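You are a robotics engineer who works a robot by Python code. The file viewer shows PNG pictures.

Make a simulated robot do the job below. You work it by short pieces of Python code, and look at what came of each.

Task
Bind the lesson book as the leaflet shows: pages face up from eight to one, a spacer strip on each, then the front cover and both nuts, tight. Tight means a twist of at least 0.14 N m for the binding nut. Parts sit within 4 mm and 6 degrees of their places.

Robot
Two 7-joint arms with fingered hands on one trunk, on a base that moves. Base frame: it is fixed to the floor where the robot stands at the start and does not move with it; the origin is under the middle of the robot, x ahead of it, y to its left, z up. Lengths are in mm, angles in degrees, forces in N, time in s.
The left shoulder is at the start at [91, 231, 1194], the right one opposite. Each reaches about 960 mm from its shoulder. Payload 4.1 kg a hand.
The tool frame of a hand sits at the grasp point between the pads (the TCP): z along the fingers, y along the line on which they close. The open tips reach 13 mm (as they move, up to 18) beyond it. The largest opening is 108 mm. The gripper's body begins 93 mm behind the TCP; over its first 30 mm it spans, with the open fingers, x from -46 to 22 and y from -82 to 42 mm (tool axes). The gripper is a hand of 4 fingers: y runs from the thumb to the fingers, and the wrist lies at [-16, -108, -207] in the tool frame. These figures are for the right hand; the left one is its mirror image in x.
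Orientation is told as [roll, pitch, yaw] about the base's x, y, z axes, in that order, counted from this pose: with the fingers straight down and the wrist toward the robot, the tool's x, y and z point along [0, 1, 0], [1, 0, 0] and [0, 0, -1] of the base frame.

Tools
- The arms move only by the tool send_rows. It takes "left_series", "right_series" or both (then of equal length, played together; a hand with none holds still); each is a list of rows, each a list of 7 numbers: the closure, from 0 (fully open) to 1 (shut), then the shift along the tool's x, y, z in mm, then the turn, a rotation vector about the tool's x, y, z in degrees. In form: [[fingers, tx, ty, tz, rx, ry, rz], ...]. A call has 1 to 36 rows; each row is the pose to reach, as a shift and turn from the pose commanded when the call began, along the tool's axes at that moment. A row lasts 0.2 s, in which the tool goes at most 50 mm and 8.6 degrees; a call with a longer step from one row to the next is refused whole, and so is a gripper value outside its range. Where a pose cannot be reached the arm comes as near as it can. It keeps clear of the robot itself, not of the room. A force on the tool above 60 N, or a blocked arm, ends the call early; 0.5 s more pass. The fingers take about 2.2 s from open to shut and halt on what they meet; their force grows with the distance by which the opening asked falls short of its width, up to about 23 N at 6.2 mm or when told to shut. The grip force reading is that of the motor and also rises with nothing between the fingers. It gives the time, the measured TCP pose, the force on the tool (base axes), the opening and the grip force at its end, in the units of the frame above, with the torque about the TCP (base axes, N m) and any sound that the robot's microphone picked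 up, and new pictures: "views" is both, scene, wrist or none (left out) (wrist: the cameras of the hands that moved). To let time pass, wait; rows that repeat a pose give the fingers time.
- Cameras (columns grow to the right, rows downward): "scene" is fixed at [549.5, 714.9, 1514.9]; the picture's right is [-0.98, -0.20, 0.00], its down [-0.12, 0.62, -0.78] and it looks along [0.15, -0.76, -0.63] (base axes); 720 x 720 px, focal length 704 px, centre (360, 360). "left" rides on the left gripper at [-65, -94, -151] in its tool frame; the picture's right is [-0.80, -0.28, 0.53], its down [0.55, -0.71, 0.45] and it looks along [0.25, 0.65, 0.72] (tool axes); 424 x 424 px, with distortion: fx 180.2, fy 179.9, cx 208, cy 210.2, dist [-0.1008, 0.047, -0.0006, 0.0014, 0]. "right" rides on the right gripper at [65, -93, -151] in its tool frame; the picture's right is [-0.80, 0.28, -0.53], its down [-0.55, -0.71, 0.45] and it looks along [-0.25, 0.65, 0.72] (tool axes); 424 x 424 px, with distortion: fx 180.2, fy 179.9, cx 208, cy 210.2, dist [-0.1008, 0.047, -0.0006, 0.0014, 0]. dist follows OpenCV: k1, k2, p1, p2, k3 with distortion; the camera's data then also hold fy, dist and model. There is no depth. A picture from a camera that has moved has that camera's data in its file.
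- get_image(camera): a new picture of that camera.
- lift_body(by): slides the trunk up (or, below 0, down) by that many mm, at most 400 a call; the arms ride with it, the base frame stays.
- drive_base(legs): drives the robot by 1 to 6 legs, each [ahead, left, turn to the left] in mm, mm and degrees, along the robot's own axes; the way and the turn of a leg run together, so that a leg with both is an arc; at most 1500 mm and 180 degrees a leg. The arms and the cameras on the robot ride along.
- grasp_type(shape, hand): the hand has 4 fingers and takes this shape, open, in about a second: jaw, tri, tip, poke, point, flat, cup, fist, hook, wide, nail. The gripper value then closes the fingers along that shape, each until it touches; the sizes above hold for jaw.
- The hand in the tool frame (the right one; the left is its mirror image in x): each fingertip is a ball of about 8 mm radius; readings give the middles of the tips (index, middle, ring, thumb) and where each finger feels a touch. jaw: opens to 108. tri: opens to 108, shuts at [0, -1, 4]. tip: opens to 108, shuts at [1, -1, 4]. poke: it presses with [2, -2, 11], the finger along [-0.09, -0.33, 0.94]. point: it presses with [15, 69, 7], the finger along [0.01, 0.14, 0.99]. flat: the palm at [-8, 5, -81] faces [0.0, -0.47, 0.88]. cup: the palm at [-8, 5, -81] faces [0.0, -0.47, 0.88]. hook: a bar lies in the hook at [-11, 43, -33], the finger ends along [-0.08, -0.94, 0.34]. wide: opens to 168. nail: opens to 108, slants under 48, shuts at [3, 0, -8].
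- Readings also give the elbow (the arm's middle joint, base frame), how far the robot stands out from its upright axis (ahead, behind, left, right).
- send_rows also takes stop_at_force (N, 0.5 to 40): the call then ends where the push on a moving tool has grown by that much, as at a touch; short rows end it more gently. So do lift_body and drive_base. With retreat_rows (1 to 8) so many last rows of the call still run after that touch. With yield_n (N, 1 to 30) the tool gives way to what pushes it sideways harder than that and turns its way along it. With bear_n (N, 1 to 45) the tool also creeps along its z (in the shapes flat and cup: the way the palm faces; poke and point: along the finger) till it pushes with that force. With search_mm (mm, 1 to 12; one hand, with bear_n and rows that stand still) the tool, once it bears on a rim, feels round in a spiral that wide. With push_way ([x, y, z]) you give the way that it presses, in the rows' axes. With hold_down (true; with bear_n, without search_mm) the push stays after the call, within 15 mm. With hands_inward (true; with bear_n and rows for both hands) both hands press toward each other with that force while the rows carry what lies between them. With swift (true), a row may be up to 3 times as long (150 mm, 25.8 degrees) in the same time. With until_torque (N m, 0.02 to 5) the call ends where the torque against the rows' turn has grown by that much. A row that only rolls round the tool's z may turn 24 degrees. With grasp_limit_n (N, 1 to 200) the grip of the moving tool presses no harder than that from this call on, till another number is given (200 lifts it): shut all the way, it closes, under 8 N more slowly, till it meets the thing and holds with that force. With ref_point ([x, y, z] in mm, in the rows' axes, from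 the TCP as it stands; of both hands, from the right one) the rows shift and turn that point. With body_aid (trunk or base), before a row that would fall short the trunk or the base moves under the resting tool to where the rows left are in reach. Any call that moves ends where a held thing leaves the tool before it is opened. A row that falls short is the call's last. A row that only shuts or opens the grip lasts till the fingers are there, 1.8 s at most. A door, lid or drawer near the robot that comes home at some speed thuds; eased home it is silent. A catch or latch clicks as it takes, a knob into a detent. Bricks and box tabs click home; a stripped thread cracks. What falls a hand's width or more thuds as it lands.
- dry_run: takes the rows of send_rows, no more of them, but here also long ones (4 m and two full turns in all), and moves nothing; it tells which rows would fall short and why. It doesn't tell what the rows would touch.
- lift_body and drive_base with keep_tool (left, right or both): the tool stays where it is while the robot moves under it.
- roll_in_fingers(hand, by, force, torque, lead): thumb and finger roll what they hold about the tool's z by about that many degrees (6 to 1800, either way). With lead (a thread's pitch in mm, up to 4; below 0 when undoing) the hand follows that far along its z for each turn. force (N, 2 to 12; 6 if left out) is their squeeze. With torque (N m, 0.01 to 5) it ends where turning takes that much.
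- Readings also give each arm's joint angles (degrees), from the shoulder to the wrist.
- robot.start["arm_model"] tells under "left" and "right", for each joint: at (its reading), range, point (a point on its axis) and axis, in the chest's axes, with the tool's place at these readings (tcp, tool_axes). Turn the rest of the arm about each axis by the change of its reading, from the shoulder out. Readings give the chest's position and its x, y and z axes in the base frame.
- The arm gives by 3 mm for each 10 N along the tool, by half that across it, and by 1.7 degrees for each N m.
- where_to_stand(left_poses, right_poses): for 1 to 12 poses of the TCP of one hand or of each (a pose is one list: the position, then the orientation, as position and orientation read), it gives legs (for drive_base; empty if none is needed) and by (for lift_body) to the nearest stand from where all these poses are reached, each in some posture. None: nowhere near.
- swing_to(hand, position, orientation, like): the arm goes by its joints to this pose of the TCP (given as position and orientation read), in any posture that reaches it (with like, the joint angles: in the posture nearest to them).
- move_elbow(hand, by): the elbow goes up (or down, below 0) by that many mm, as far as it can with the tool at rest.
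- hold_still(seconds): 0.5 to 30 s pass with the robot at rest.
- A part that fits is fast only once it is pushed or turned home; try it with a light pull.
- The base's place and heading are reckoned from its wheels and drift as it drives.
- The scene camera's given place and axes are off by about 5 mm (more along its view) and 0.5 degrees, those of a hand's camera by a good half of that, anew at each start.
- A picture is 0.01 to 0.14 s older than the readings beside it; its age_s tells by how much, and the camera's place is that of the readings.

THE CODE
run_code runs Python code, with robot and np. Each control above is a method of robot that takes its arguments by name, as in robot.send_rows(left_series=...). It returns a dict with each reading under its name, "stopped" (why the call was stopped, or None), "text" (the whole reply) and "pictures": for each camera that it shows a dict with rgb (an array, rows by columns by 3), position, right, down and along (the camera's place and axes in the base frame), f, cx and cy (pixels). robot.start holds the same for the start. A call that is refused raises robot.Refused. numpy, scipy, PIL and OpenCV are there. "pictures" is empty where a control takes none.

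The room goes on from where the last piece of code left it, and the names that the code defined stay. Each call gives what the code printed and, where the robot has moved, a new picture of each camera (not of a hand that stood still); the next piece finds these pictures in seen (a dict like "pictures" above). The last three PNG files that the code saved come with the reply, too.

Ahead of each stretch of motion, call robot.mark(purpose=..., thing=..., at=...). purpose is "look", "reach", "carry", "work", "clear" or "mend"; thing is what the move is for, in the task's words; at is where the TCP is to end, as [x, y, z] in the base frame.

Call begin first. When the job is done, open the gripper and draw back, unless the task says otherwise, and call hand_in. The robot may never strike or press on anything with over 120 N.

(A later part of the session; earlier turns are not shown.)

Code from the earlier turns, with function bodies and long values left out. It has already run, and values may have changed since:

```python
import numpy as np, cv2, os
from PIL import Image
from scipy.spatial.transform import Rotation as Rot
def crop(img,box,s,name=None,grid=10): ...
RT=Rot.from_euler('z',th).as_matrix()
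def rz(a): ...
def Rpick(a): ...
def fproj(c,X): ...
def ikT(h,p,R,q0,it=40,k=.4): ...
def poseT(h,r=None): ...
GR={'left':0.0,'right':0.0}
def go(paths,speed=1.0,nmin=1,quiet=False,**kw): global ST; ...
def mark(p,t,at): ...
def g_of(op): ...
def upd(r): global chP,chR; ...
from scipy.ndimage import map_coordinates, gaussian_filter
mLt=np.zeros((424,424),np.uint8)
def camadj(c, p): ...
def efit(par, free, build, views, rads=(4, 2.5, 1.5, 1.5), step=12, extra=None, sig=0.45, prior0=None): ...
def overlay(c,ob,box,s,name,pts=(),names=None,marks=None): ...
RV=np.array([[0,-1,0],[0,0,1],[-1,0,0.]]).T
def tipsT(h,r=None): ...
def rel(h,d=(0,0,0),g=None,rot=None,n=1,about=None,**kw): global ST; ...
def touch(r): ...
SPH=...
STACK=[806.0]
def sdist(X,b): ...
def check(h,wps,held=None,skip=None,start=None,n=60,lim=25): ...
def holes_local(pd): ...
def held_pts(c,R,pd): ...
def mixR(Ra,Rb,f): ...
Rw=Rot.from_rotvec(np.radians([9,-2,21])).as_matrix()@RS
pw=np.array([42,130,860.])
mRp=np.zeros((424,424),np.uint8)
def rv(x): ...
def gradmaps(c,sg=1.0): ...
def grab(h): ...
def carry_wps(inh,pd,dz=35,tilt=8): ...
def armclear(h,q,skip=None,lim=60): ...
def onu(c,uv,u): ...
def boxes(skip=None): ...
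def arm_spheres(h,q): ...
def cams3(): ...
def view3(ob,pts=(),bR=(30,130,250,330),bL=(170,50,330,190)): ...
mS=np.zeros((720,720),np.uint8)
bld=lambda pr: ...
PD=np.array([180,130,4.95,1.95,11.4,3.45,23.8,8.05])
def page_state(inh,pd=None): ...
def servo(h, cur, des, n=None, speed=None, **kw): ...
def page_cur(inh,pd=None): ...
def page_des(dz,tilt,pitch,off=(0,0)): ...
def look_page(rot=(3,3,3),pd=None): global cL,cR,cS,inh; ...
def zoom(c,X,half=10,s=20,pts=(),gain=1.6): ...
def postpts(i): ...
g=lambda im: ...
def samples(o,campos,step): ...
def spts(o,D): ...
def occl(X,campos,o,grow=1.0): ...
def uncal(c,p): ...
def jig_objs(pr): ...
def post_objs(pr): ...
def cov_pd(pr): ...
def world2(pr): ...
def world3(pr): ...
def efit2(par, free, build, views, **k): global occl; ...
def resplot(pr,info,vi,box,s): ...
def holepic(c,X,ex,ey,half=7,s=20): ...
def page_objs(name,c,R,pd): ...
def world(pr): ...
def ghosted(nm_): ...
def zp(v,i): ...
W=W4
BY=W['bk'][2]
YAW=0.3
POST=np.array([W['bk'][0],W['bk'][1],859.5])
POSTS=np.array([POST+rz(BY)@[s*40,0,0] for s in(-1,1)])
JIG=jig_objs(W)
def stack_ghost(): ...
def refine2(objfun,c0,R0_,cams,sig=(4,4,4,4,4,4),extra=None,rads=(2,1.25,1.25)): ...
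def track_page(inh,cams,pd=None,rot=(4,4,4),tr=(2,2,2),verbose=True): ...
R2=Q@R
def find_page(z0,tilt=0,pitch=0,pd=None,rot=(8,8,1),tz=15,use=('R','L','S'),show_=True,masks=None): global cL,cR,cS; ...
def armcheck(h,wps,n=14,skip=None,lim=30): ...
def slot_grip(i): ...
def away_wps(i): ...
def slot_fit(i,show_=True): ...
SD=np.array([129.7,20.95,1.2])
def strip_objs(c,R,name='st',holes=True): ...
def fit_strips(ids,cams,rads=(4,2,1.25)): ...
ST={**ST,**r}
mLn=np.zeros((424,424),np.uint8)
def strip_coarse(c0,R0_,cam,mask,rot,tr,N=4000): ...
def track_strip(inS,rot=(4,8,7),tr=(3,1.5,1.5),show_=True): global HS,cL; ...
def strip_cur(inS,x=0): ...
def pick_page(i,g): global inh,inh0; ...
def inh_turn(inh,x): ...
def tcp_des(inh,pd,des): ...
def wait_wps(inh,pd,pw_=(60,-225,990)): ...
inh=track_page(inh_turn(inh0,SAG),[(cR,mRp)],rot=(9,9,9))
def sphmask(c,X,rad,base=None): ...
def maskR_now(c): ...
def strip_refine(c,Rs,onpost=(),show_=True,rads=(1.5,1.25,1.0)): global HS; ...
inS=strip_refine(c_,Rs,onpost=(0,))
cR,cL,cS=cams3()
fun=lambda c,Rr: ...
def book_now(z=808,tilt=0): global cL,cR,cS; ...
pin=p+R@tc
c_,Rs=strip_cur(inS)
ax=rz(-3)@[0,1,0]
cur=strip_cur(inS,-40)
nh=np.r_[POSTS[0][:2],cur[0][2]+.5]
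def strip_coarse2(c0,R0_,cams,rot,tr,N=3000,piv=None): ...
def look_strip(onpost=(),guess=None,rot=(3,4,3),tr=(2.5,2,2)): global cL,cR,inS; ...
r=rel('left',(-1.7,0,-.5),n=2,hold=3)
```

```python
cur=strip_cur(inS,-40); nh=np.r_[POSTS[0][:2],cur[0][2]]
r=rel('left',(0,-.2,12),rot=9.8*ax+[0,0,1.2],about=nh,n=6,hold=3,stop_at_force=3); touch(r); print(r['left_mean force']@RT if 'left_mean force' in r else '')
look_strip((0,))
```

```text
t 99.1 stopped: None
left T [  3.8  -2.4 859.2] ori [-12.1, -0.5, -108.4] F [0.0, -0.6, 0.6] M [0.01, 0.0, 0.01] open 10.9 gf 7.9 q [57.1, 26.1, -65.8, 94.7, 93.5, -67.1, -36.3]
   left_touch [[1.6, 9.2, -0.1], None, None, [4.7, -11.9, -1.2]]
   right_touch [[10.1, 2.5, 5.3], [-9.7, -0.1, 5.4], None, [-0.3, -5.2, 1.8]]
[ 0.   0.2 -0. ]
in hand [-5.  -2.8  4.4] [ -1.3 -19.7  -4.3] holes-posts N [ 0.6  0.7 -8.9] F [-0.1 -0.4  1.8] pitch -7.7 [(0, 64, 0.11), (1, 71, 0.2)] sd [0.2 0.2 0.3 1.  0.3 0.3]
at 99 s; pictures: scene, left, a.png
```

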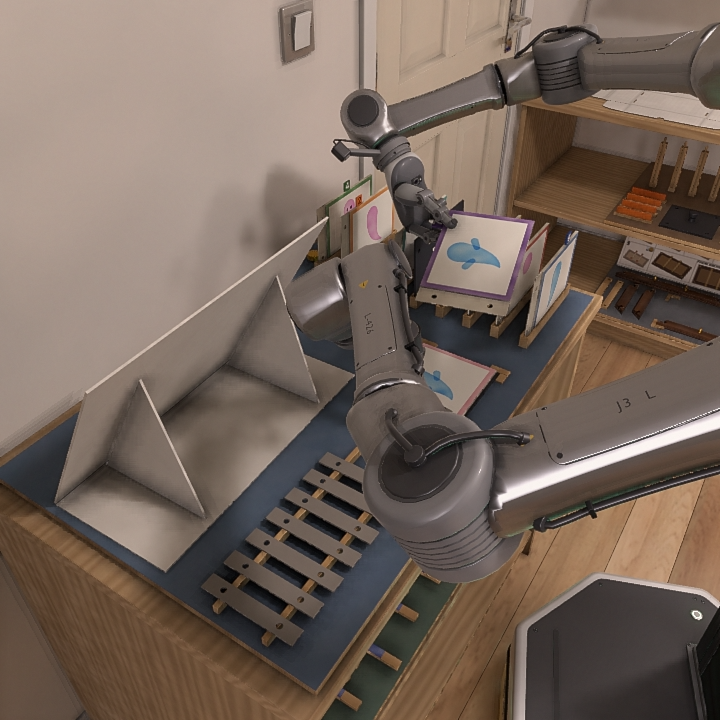

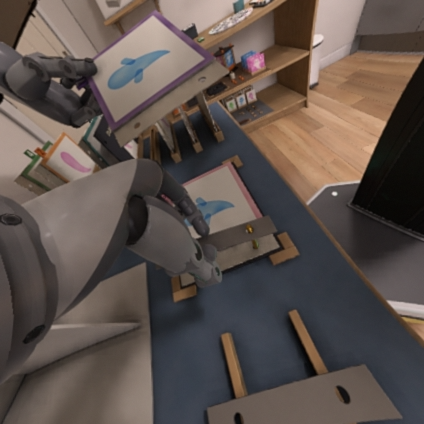

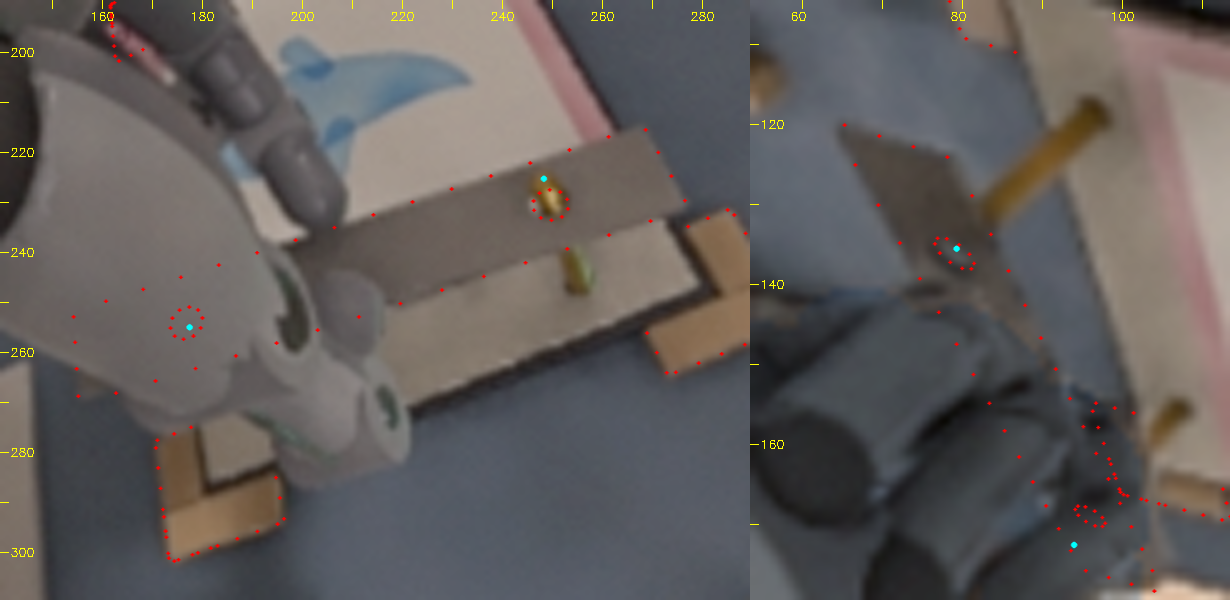

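```python
cur=strip_cur(inS,-40); nh=np.r_[POSTS[0][:2],cur[0][2]]
mark('carry','spacer strip',poseT('left')[0]+[0,0,-6])
r=rel('left',(-.2,0,-3),rot=3*ax+[0,0,.2],about=nh,n=4,hold=1,stop_at_force=3); touch(r)
look_strip((0,),rot=(3,5,3))
```

```text
t 100.6 stopped: None
left T [  3.   -1.7 852.9] ori [-15.5, -0.2, -107.8] F [-0.6, 0.8, -0.8] M [0.04, 0.02, 0.01] open 12.1 gf 8.0 q [57.5, 24.7, -65.7, 91.3, 95.9, -69.0, -36.7]
   left_touch [[3.1, 9.4, -0.3], None, None, [4.6, -11.9, -1.1]]
   right_touch [[10.4, 1.9, 5.0], [-8.9, -0.3, 5.1], None, [0.4, -4.8, 2.4]]
in hand [-4.6 -2.4  3.2] [ -1.2 -20.   -3.8] holes-posts N [  0.1   0.4 -11.6] F [-0.1  0.7 -5.3] pitch -4.5 [(0, 65, 0.14), (1, 68, 0.19)] sd [0.2 0.2 0.3 1.1 0.3 0.3]
at 101 s; pictures: scene, left, a.png
```

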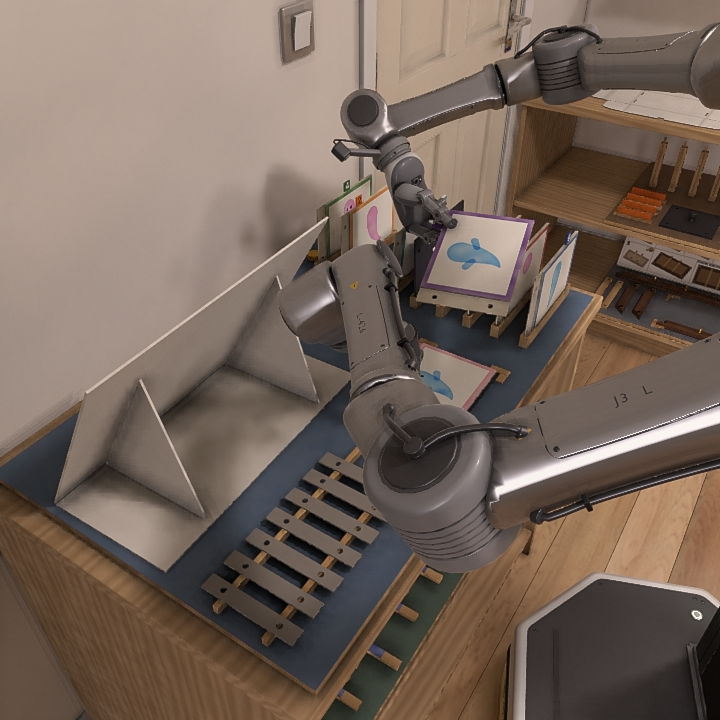

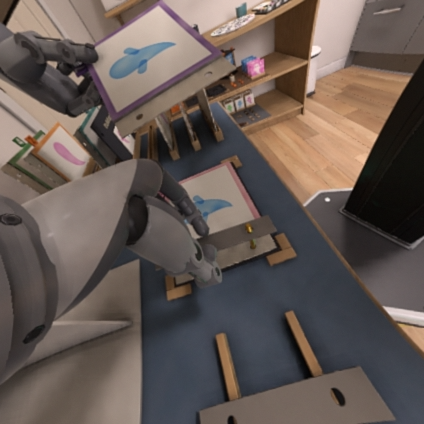

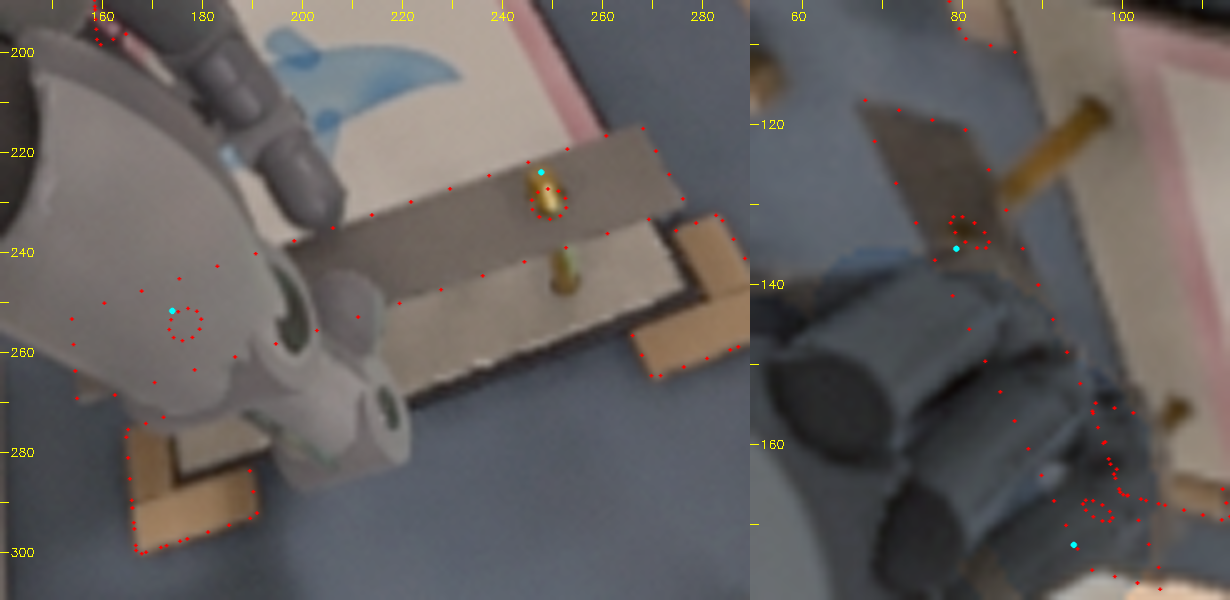

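```python
r=rel('left',(0,0,-12),n=3,stop_at_force=3); touch(r)
mark('clear','spacer strip',pw)
r=rel('left',g=g_of(30),hold=1); touch(r)
p,R=poseT('left')
r=go({'left':[(p+[0,3,22],R,GR['left']),(np.array([20,70,875.]),mixR(R,Rw,.6),GR['left']),(pw,Rw,GR['left'])]},speed=.8); upd(r)
def check_strip(k):
    global cR,cL,cS
    cR,cL,cS=cams3(); z=805.7+5*k+3.5; Rs=rz(BY); c0=np.r_[POST[:2],z]
    cams=[(cL,mLt),(cR,maskR_now(cR))]
    c1,R1=strip_coarse2(c0,Rs,cams,(3,4,1),(1,1,4)); c1,R1,info=refine2(lambda c,R_:strip_objs(c,R_,holes=False),c1,R1,cams,rads=(1.25,1))
    print('strip centre',c1,'ends z',(c1+R1@[-65,0,0])[2].round(1),(c1+R1@[65,0,0])[2].round(1),info['stat'])
    u=fproj(cL,c0)[0].astype(int); ob=strip_objs(c1,R1)
    Image.fromarray(np.hstack([crop(cL['rgb'],(u[0]-65,u[1]-55,u[0]+65,u[1]+35),5,grid=0),overlay(cR,ob,(55,85,145,175),5,None,pts=POSTS)])).save('a.png')
check_strip(0)
```

```text
t 101.7 stopped: None
left T [  3.   -2.1 841.3] ori [-15.5, -0.2, -107.8] F [-0.3, 0.0, -0.4] M [0.0, 0.0, -0.01] open 12.0 gf 8.3 q [56.7, 24.0, -66.1, 89.9, 95.4, -68.6, -37.9]
   left_touch [[3.2, 9.1, 0.0], None, None, [4.1, -12.0, -1.2]]
   right_touch [[10.7, 2.6, 5.0], [-8.8, 0.1, 4.9], None, [0.1, -5.4, 1.8]]
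t 103.4 stopped: None
left T [  2.9  -2.1 841.4] ori [-15.5, -0.1, -107.9] F [-0.3, -0.3, 0.4] M [0.02, 0.0, 0.01] open 29.1 gf 0.0 q [56.7, 24.0, -66.1, 89.9, 95.4, -68.6, -37.8]
   right_touch [[10.8, 2.2, 4.7], [-8.9, -0.6, 4.5], None, [0.1, -5.0, 1.6]]
t 105.3 stopped: None
left T [ 41.9 130.6 859.8] ori [3.7, 8.2, -90.2] F [0.3, 0.4, -0.7] M [0.0, 0.01, 0.01] open 29.1 gf 0.0 q [54.9, 39.7, -67.5, 103.8, 72.0, -58.9, -22.1]
strip centre [ -1.7  -0.7 809.6] ends z 809.7 809.4 [(0, 94, 0.17), (1, 97, 0.18)]
at 105 s; pictures: scene, left, a.png
```

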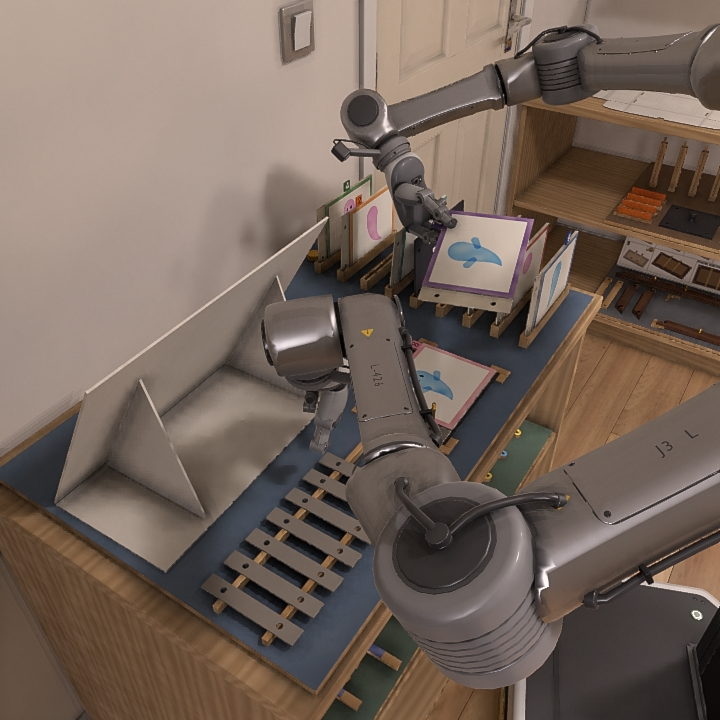

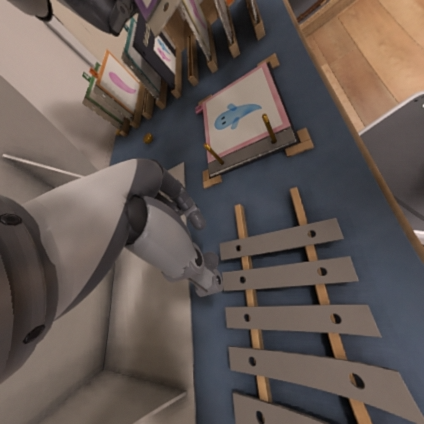

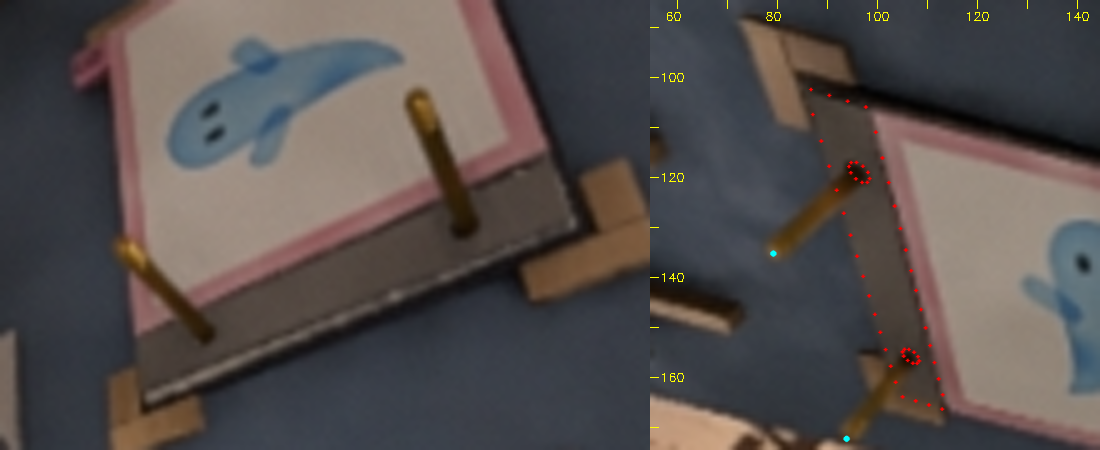

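```python
def fit_posts():
    global POST,POSTS,BY
    cams=[(cL,mLt),(cR,maskR_now(cR))]
    def build(pr): return {**JIG,**post_objs({**W,'bk':pr['bk']}),**stack_ghost()}
    par={'bk':np.r_[POST[:2],BY]}; fr={'bk':[1,1,.5]}
    for i in range(2): par['c%d'%i]=np.zeros(6); fr['c%d'%i]=[.5]*3+[.07]*3
    pr,info=efit(par,fr,build,[((lambda pr,c=c,i=i:camadj(c,pr['c%d'%i])),m,None) for i,(c,m) in enumerate(cams)],rads=(1.5,1.25,1),step=8)
    print('posts',pr['bk'].round(2).tolist(),info['sd']['bk'].round(2).tolist(),'was',np.round(W['bk'],2).tolist(),info['stat']); return pr['bk']
bk=fit_posts()
inh=track_page(inh,[(cR,mRp),(cS,mS)],rot=(4,4,4))
STACK[0]=811; q=ST['right_joint angles']; upd(ST)
for tilt,pitch,dz in((14,-6,12),(14,-6,-11),(12,-6,-11),(14,-3,-9)):
    p,R=tcp_des(inh,PD,page_des(dz,tilt,pitch)); q2,e,mg=ikT('right',p,R,q,it=25,k=0); print(tilt,pitch,dz,p,R[:,2],q2.round(),round(e),armclear('right',q2,lim=40)); check('right',[(p+[0,0,.1],R,1.)],n=2,start=(p,R))
```

```text
posts [-2.11, -0.6, 0.46] [0.2, 0.27, 0.24] was [-2.42, -0.19, 0.32] [(0, 92, 0.2), (1, 84, 0.2)]
turn in hand [ 2.4 -8.5 17.9] grip on page [55.1 49.8  2. ] [(0, 173, 0.19), (1, 151, 0.16)]
14 -6 12 [  47.1 -130.8  908.5] [-0.8  0.5 -0.1] [  43.   56.  -62.   74.  -60.   84. -111.] 0 {'pg5': (24, 6), 'tab5': (31, 5)}
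clear: {('hand', 'pg4'): (17.7, np.float64(0.0), 9)}
14 -6 -11 [  47.1 -130.8  885.5] [-0.8  0.5 -0.1] [  42.   54.  -62.   71.  -61.   83. -113.] 0 {'pg4': (33, 4), 'pg5': (4, 6), 'pg7': (38, 6), 'tab5': (15, 4), 'tab7': (33, 6)}
clear: {('hand', 'pg4'): (14.4, np.float64(0.0), 18), ('hand', 'pg5'): (14.3, np.float64(0.0), 18)}
12 -6 -11 [  47.6 -131.8  880.9] [-0.8  0.5 -0.1] [  41.   54.  -62.   70.  -60.   83. -116.] 0 {'pg4': (24, 4), 'pg5': (-3, 6), 'pg7': (35, 6), 'tab5': (6, 4), 'tab7': (32, 6)}
clear: {('hand', 'pg4'): (7.8, np.float64(0.0), 18), ('hand', 'pg5'): (6.9, np.float64(0.0), 18)}
14 -3 -9 [  49.  -130.8  884.9] [-0.8  0.5 -0. ] [  42.   53.  -63.   68.  -59.   86. -114.] 0 {'pg4': (27, 4), 'pg5': (1, 6), 'pg7': (29, 6), 'tab5': (7, 4), 'tab7': (26, 6)}
clear: {('hand', 'pg4'): (13.3, np.float64(0.0), 18), ('hand', 'pg5'): (7.9, np.float64(0.0), 18)}
at 105 s; pictures: none, as the robot has not moved
```

```python
def set_posts(bk):
    global POST,POSTS,BY
    BY=bk[2]; POST=np.array([bk[0],bk[1],859.5]); POSTS=np.array([POST+rz(BY)@[s*40,0,0] for s in(-1,1)])
set_posts([-2.15,-.5,.42])
TILT,PITCH=15,-7
ph,Rh=tcp_des(inh,PD,page_des(11,TILT,PITCH)); p,R=poseT('right')
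wR=[(ph+[0,-12,42],mixR(R,Rh,.8),1.),(ph,Rh,1.)]
check('right',wR,held_pts(*inh,PD)); armcheck('right',wR)
mark('carry','page 7',ph)
r=go({'right':wR},speed=.6); touch(r); upd(r); print(armclear('right',r['right_joint angles'])); HOLD_PAGE=True
look_page()
```

```text
clear: {('hand', 'pg4'): (18.1, np.float64(0.29), 7), ('held', 'postN'): (8.8, np.float64(1.0), 1), ('held', 'postF'): (15.1, np.float64(1.0), 5)}
arm: {} end q [  43.   56.  -62.   75.  -61.   83. -110.]
t 107.2 stopped: None
right T [  47.  -128.5  911.7] ori [-22.9, 83.2, -78.0] F [0.3, -0.2, -1.0] M [-0.02, -0.08, 0.01] open 1.9 gf 9.9 q [43.5, 56.9, -62.5, 75.8, -60.3, 82.6, -109.4]
   right_touch [[10.3, 2.0, 4.8], [-9.0, -1.0, 5.0], None, [-0.6, -5.3, 2.9]]
{'pg4': (60, 5), 'pg5': (34, 6), 'pg7': (58, 6), 'tab5': (43, 5), 'tab7': (50, 6)}
turn in hand [ 1.1 -9.1 16.9] grip on page [55.3 50.8  1.9] [(0, 126, 0.17), (1, 167, 0.14), (2, 84, 0.1)]
holes-posts N [1.3 4.  9. ] F [ 0.9  2.3 16.9] tilt 15.0 pitch -5.6 yaw -0.8
at 107 s; pictures: scene, right, a.png
```

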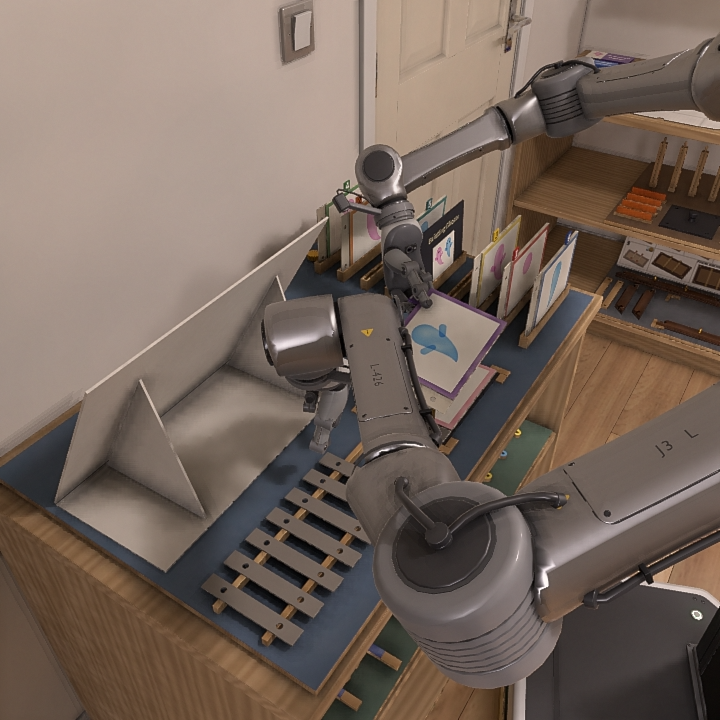

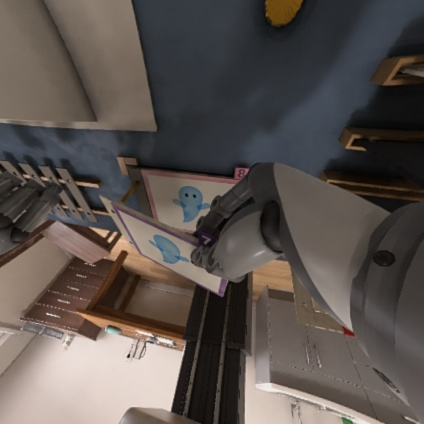

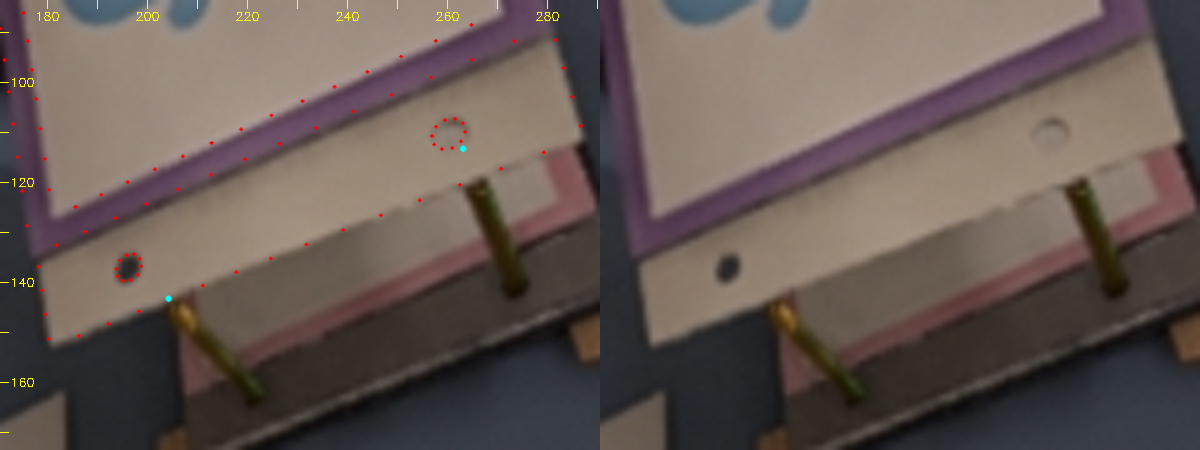

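```python
set_posts([-1.95,-.6,.45])
def page_to(dz,tilt=None,pitch=None,**kw):
    cur=page_cur(inh); Rp=cur[1]
    t0,p0=np.degrees(np.arcsin(Rp[2,0])),-np.degrees(np.arcsin(Rp[2,1]))
    r=servo('right',cur,page_des(dz,t0 if tilt is None else tilt,p0 if pitch is None else pitch),**kw); upd(r); print(armclear('right',r['right_joint angles'],lim=30)); return r
r=page_to(6.5); look_page()
```

```text
t 108.1 stopped: None
right T [  49.4 -131.   904.5] ori [-23.3, 83.2, -77.4] F [0.5, -0.6, -0.5] M [-0.03, -0.01, 0.0] open 1.9 gf 10.5 q [43.6, 56.0, -62.9, 73.9, -60.6, 83.6, -111.2]
{'pg5': (28, 6)}
turn in hand [ 1.2 -9.2 16.9] grip on page [55.3 51.3  2.1] [(0, 125, 0.18), (1, 169, 0.14), (2, 87, 0.14)]
holes-posts N [ 0.7 -0.2  1.3] F [ 0.3 -0.5  9.2] tilt 15.1 pitch -5.7 yaw 0.2
at 108 s; pictures: scene, right, a.png
```

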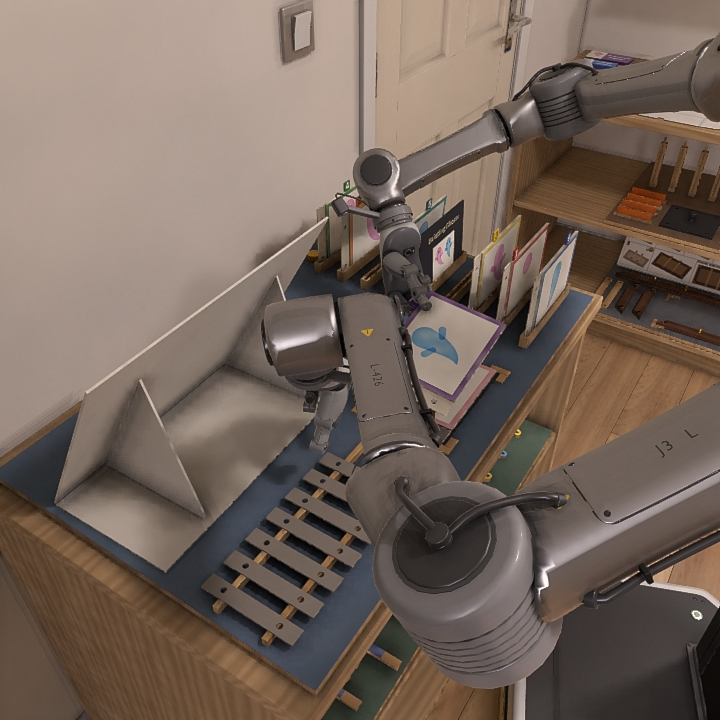

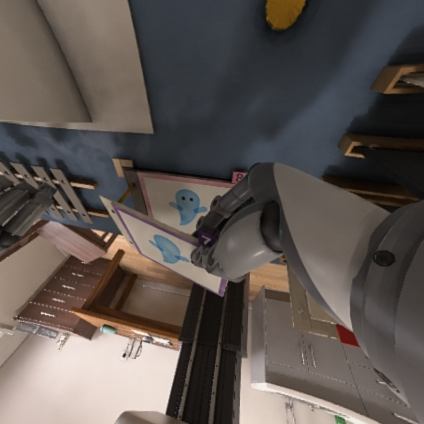

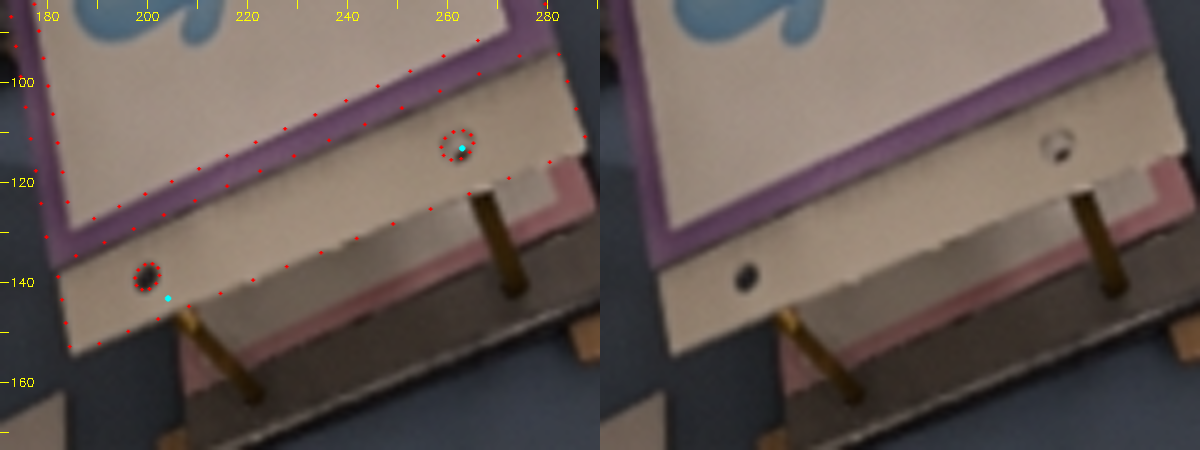

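```python
r=rel('right',(-.4,.3,-16),n=6); upd(r); print(armclear('right',r['right_joint angles'],lim=30)); look_page(rot=(5,5,3))
```

```text
t 109.8 stopped: None
right T [  48.5 -131.7  888.8] ori [-23.2, 83.3, -77.2] F [1.3, 0.2, -0.1] M [-0.03, -0.02, 0.01] open 1.1 gf 10.2 q [42.9, 54.8, -63.4, 72.0, -61.2, 83.0, -112.7]
{'pg5': (14, 6), 'tab5': (25, 4)}
turn in hand [ 1.9 -9.3 16.8] grip on page [56.5 51.3  2.8] [(0, 125, 0.19), (1, 182, 0.11), (2, 87, 0.11)]
holes-posts N [  0.3  -0.1 -16.6] F [-0.1 -0.3 -7.8] tilt 15.2 pitch -6.3 yaw 0.3
at 110 s; pictures: scene, right, a.png
```

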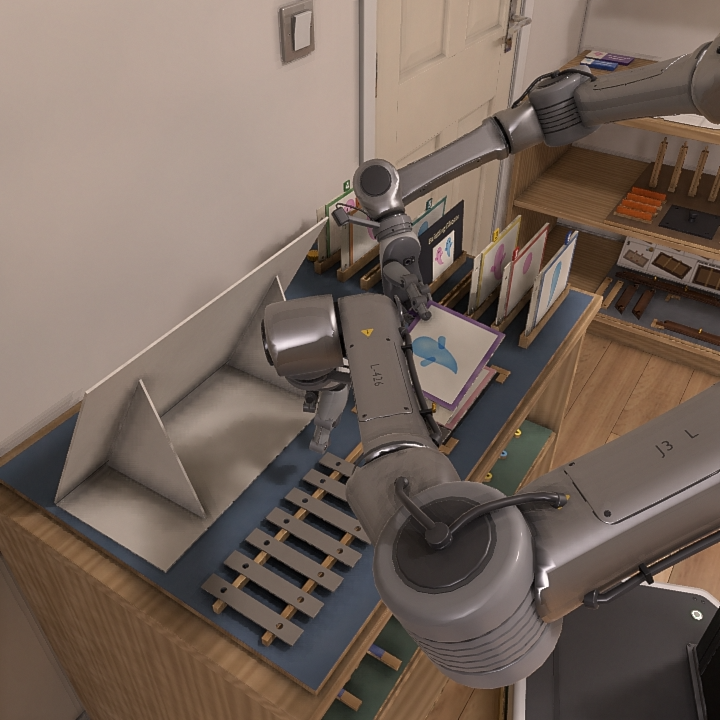

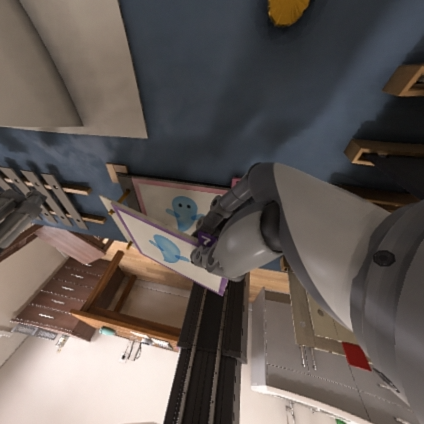

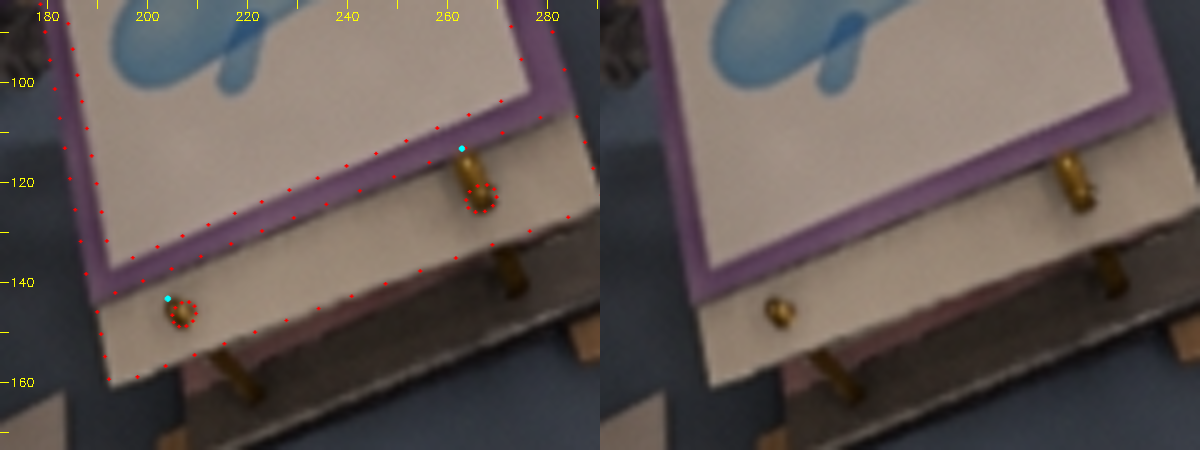

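```python
R2rel=R2.copy()
def release_wps(k,v=None):
    p,R=poseT('right'); z=843+5*k; g=g_of(15); p2=np.array([p[0]+2,p[1] if v is None else v,min(z,p[2]-8)])
    return [(p*.75+p2*.25,mixR(R,R2rel,.55),g),(p2,R2rel,g),(p2+[18,-4,-5],R2rel,g),(p2+[55,-11,-3],R2rel,g_of(20))]
wR=release_wps(1); STACK[0]=816; check('right',wR); armcheck('right',wR)
def Rpk(a=15): return rz(YAW)@Rpick(a)
for gx,a in((55,15),(35,15),(35,20),(35,24),(40,20)):
    Rt=Rpk(a); ih=(Rt.T@(-(rz(YAW)@RV)@[gx,50,2.5])+[0,-1.5,3.3],Rt.T@rz(YAW)@RV)
    for droop in(0,8):
        i2=inh_turn(ih,[3,-6,droop]); p,R=tcp_des(i2,PD,page_des(-12,12,-5)); q2,e,mg=ikT('right',p,R,ST['right_joint angles'],it=25,k=0)
        X=p+SPH[:,:3]@R.T; Bx=boxes(); print(gx,a,droop,p,'board',round((sdist(X,Bx['board'])-SPH[:,3]).min()),armclear('right',q2,lim=40))
```

```text
clear: {('hand', 'pg4'): (17.2, np.float64(0.0), 9), ('hand', 'pg5'): (19.1, np.float64(0.0), 18), ('hand', 'stack'): (10.8, np.float64(0.8), 0), ('hand', 'table'): (14.7, np.float64(0.81), 4), ('hand', 'board'): (20.0, np.float64(0.85), 16)}
arm: {'pg5': (12, 0.0, 6), 'tab5': (22, 0.0, 4)} end q [  55.   47.  -72.   57.  -77.   89. -119.]
55 15 0 [  49.6 -131.   879.6] board 27 {'pg5': (23, 5), 'pg7': (9, 6), 'tab7': (34, 6)}
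55 15 8 [  49.4 -131.4  879.7] board 50 {'pg5': (14, 5), 'pg7': (14, 6), 'tab5': (30, 4), 'tab7': (23, 6)}
35 15 0 [  49.8 -111.4  875.5] board 8 {'pg5': (21, 4), 'pg7': (19, 6)}
35 15 8 [  49.6 -111.9  875.5] board 31 {'pg5': (11, 5), 'pg7': (15, 6), 'tab5': (36, 3), 'tab7': (36, 6)}
35 20 0 [  49.7 -111.7  875.5] board 22 {'pg5': (14, 5), 'pg7': (14, 6)}
35 20 8 [  49.5 -112.1  875.5] board 45 {'pg4': (34, 4), 'pg5': (5, 5), 'pg7': (20, 6), 'tab5': (29, 3), 'tab7': (32, 6)}
35 24 0 [  49.6 -111.9  875.5] board 34 {'pg4': (39, 3), 'pg5': (9, 5), 'pg7': (14, 6), 'tab5': (34, 3), 'tab7': (35, 6)}
35 24 8 [  49.4 -112.3  875.6] board 57 {'pg4': (29, 4), 'pg5': (2, 6), 'pg7': (28, 6), 'tab5': (20, 4), 'tab7': (33, 6)}
40 20 0 [  49.6 -116.6  876.5] board 27 {'pg5': (15, 5), 'pg7': (12, 6), 'tab5': (40, 3), 'tab7': (36, 6)}
40 20 8 [  49.5 -117.   876.6] board 50 {'pg4': (35, 4), 'pg5': (6, 5), 'pg7': (21, 6), 'tab5': (26, 4), 'tab7': (30, 6)}
at 110 s; pictures: none, as the robot has not moved
```

```python
import inspect
names=['go','rel','servo','release_wps','away_wps','slot_grip','slot_fit','pick_page','wait_wps','look_page','page_state','page_cur','page_des','tcp_des','page_to','find_page','track_page','inh_turn','look_strip','check_strip','strip_cur','fit_strips','check','armcheck','armclear','held_pts','Rpk','mark','mkrows']
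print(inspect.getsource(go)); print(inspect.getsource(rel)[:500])
w=release_wps(1)
mark('carry','page 7',w[-1][0])
GR['right']=g_of(15)
r=go({'right':w},speed=.4); touch(r)
c_,R_=find_page(811.7,0,0,rot=(6,4,1),tz=8,use=('L','S'))
```

```text
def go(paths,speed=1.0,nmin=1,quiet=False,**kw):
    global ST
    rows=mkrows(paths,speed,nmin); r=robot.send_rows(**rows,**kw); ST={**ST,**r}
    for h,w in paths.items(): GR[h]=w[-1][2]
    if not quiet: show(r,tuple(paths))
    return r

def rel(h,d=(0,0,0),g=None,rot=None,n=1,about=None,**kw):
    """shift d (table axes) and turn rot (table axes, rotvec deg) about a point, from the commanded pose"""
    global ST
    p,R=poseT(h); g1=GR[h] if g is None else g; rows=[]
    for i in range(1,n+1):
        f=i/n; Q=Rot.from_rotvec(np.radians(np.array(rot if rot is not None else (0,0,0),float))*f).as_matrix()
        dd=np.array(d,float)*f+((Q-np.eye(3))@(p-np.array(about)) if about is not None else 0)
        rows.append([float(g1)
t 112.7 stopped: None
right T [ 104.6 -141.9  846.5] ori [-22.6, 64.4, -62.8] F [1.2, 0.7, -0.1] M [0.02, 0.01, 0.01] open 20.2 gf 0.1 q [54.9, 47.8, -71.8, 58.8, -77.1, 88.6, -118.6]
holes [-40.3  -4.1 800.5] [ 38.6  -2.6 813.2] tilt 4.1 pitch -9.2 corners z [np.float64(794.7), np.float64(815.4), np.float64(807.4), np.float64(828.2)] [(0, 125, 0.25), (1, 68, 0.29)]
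at 113 s; pictures: scene, right, a.png
```

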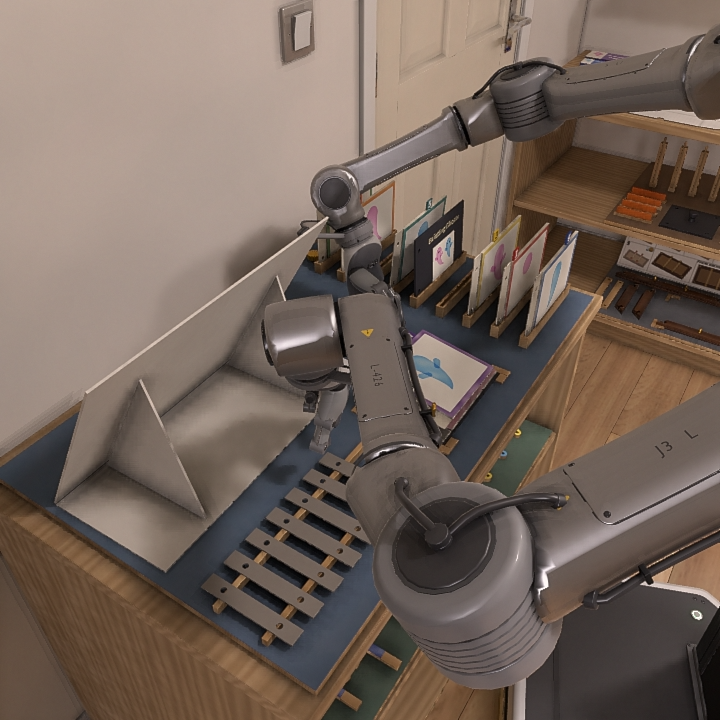

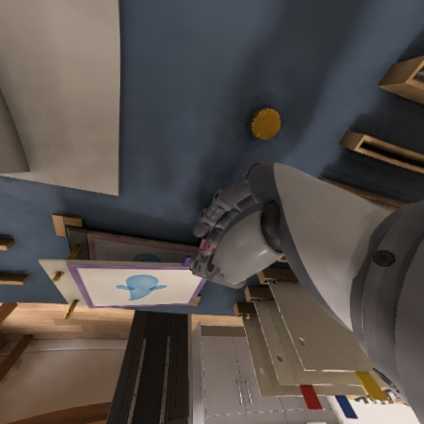

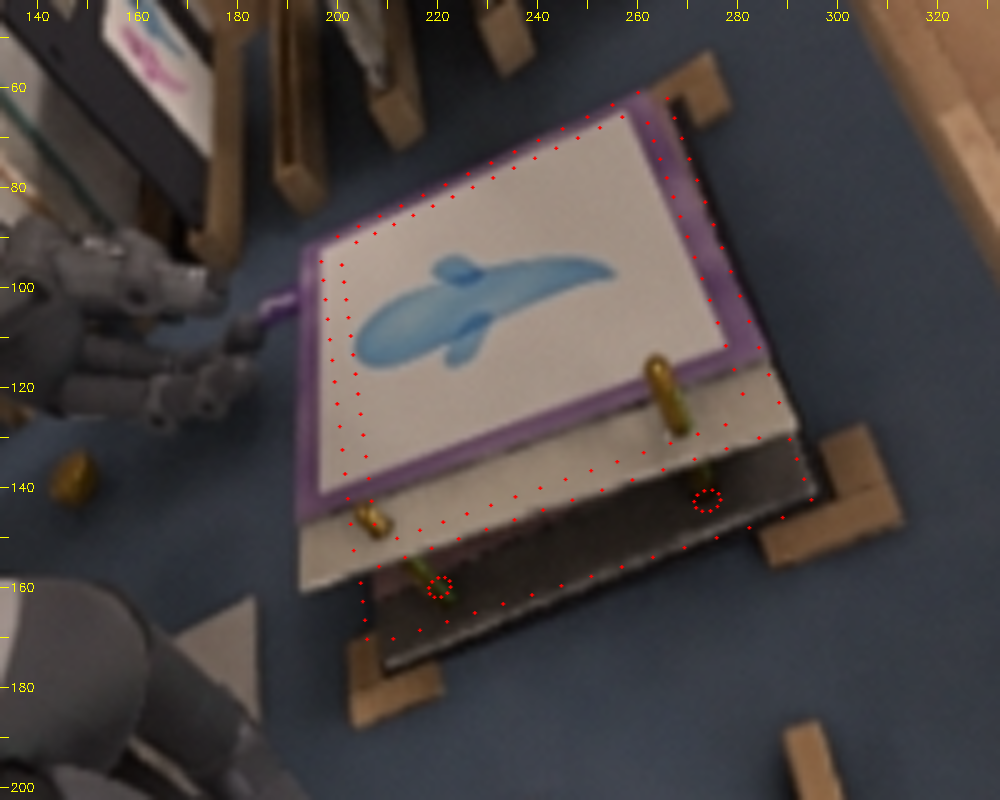

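```python
print(ST['right_touch'] if 'right_touch' in ST else None, ST.get('right_fingertips'))
print(tipsT('right'))
c_,R_=find_page(846,-4,-7,rot=(8,5,1),tz=8,use=('R','L','S'))
print('tab end',c_+R_@[70,65+16,0])
Image.fromarray(np.hstack([crop(cR['rgb'],(160,210,240,300),7,grid=0),crop(cL['rgb'],(150,70,230,160),7,grid=0)])).save('b.png')
```

```text
[[10.2, 1.9, 4.7], [-9.5, -0.3, 4.2], None, [-0.4, -4.4, 2.3]] [[9.4, 17.3, 4.1], [-8.8, 17.6, 4.2], [-26.6, -9.2, -60.3], [-1.2, -18.1, 3.5]]
[[ 109.8 -137.1  827.7]
 [ 103.6 -153.9  830.4]
 [ 145.6 -179.2  883.3]
 [  95.2 -137.   861.6]]
holes [-41.3  -1.2 834.1] [ 37.5   0.8 848.1] tilt -6.4 pitch -10.1 corners z [np.float64(830.1), np.float64(852.8), np.float64(810.1), np.float64(832.9)] [(0, 157, 0.15), (1, 184, 0.14), (2, 80, 0.09)]
tab end [  84.5 -145.1  837.9]
at 113 s; pictures: a.png, b.png
```

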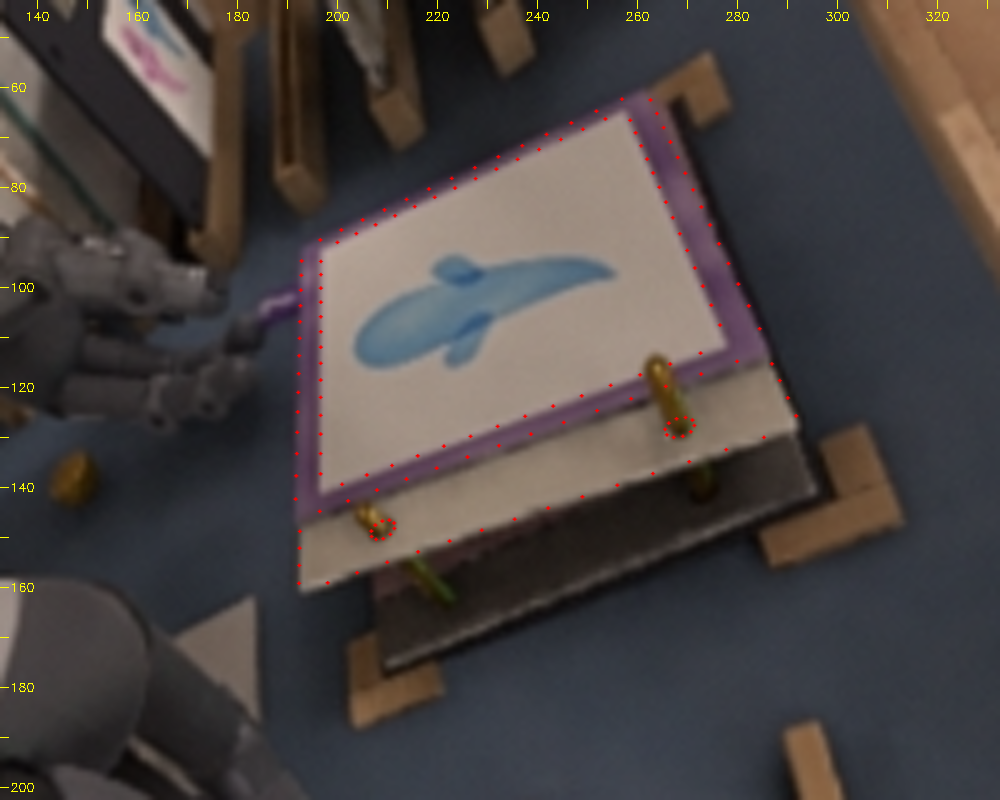

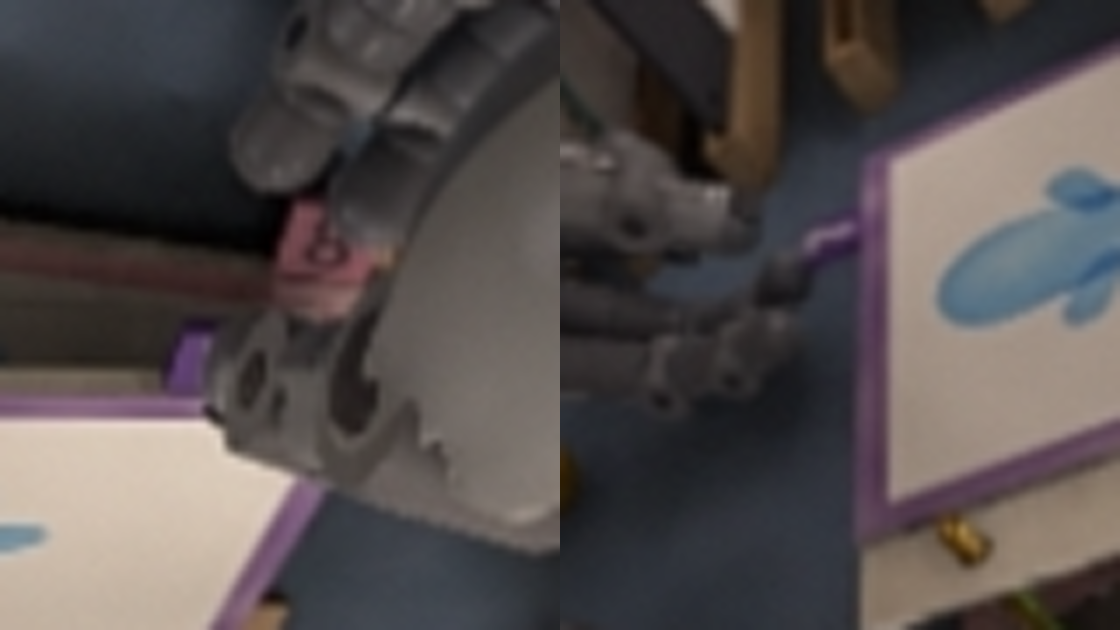

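```python
p,R=poseT('right'); g=GR['right']
w=[(p+[-1,2,20],R,g),(p+[-18,9,29],R,g),(p+[-37,16,24],R,g),(p+[-38,16,11],R,g)]
check('right',w); armcheck('right',w)
mark('mend','page 7',w[-1][0])
r=go({'right':w},speed=.3); touch(r)
c_,R_=find_page(811.7,0,0,rot=(6,4,1),tz=8,use=('L','S'))
```

```text
clear: {('hand', 'table'): (18.1, np.float64(0.0), 4), ('hand', 'board'): (7.3, np.float64(0.81), 16)}
arm: {} end q [  54.   49.  -72.   68.  -77.   87. -112.]
t 114.5 stopped: None
right T [  66.2 -126.2  855.1] ori [-22.6, 64.3, -62.8] F [0.8, 0.5, 0.2] M [-0.03, 0.03, -0.01] open 20.2 gf 0.1 q [54.0, 49.6, -71.5, 68.6, -77.6, 86.7, -110.9]
holes [-41.7  -1.3 811.7] [ 38.2   1.  811.7] tilt -0.1 pitch 0.0 corners z [np.float64(810.8), np.float64(810.7), np.float64(810.5), np.float64(810.4)] [(0, 190, 0.18), (1, 75, 0.14)]
at 114 s; pictures: scene, right, a.png
```

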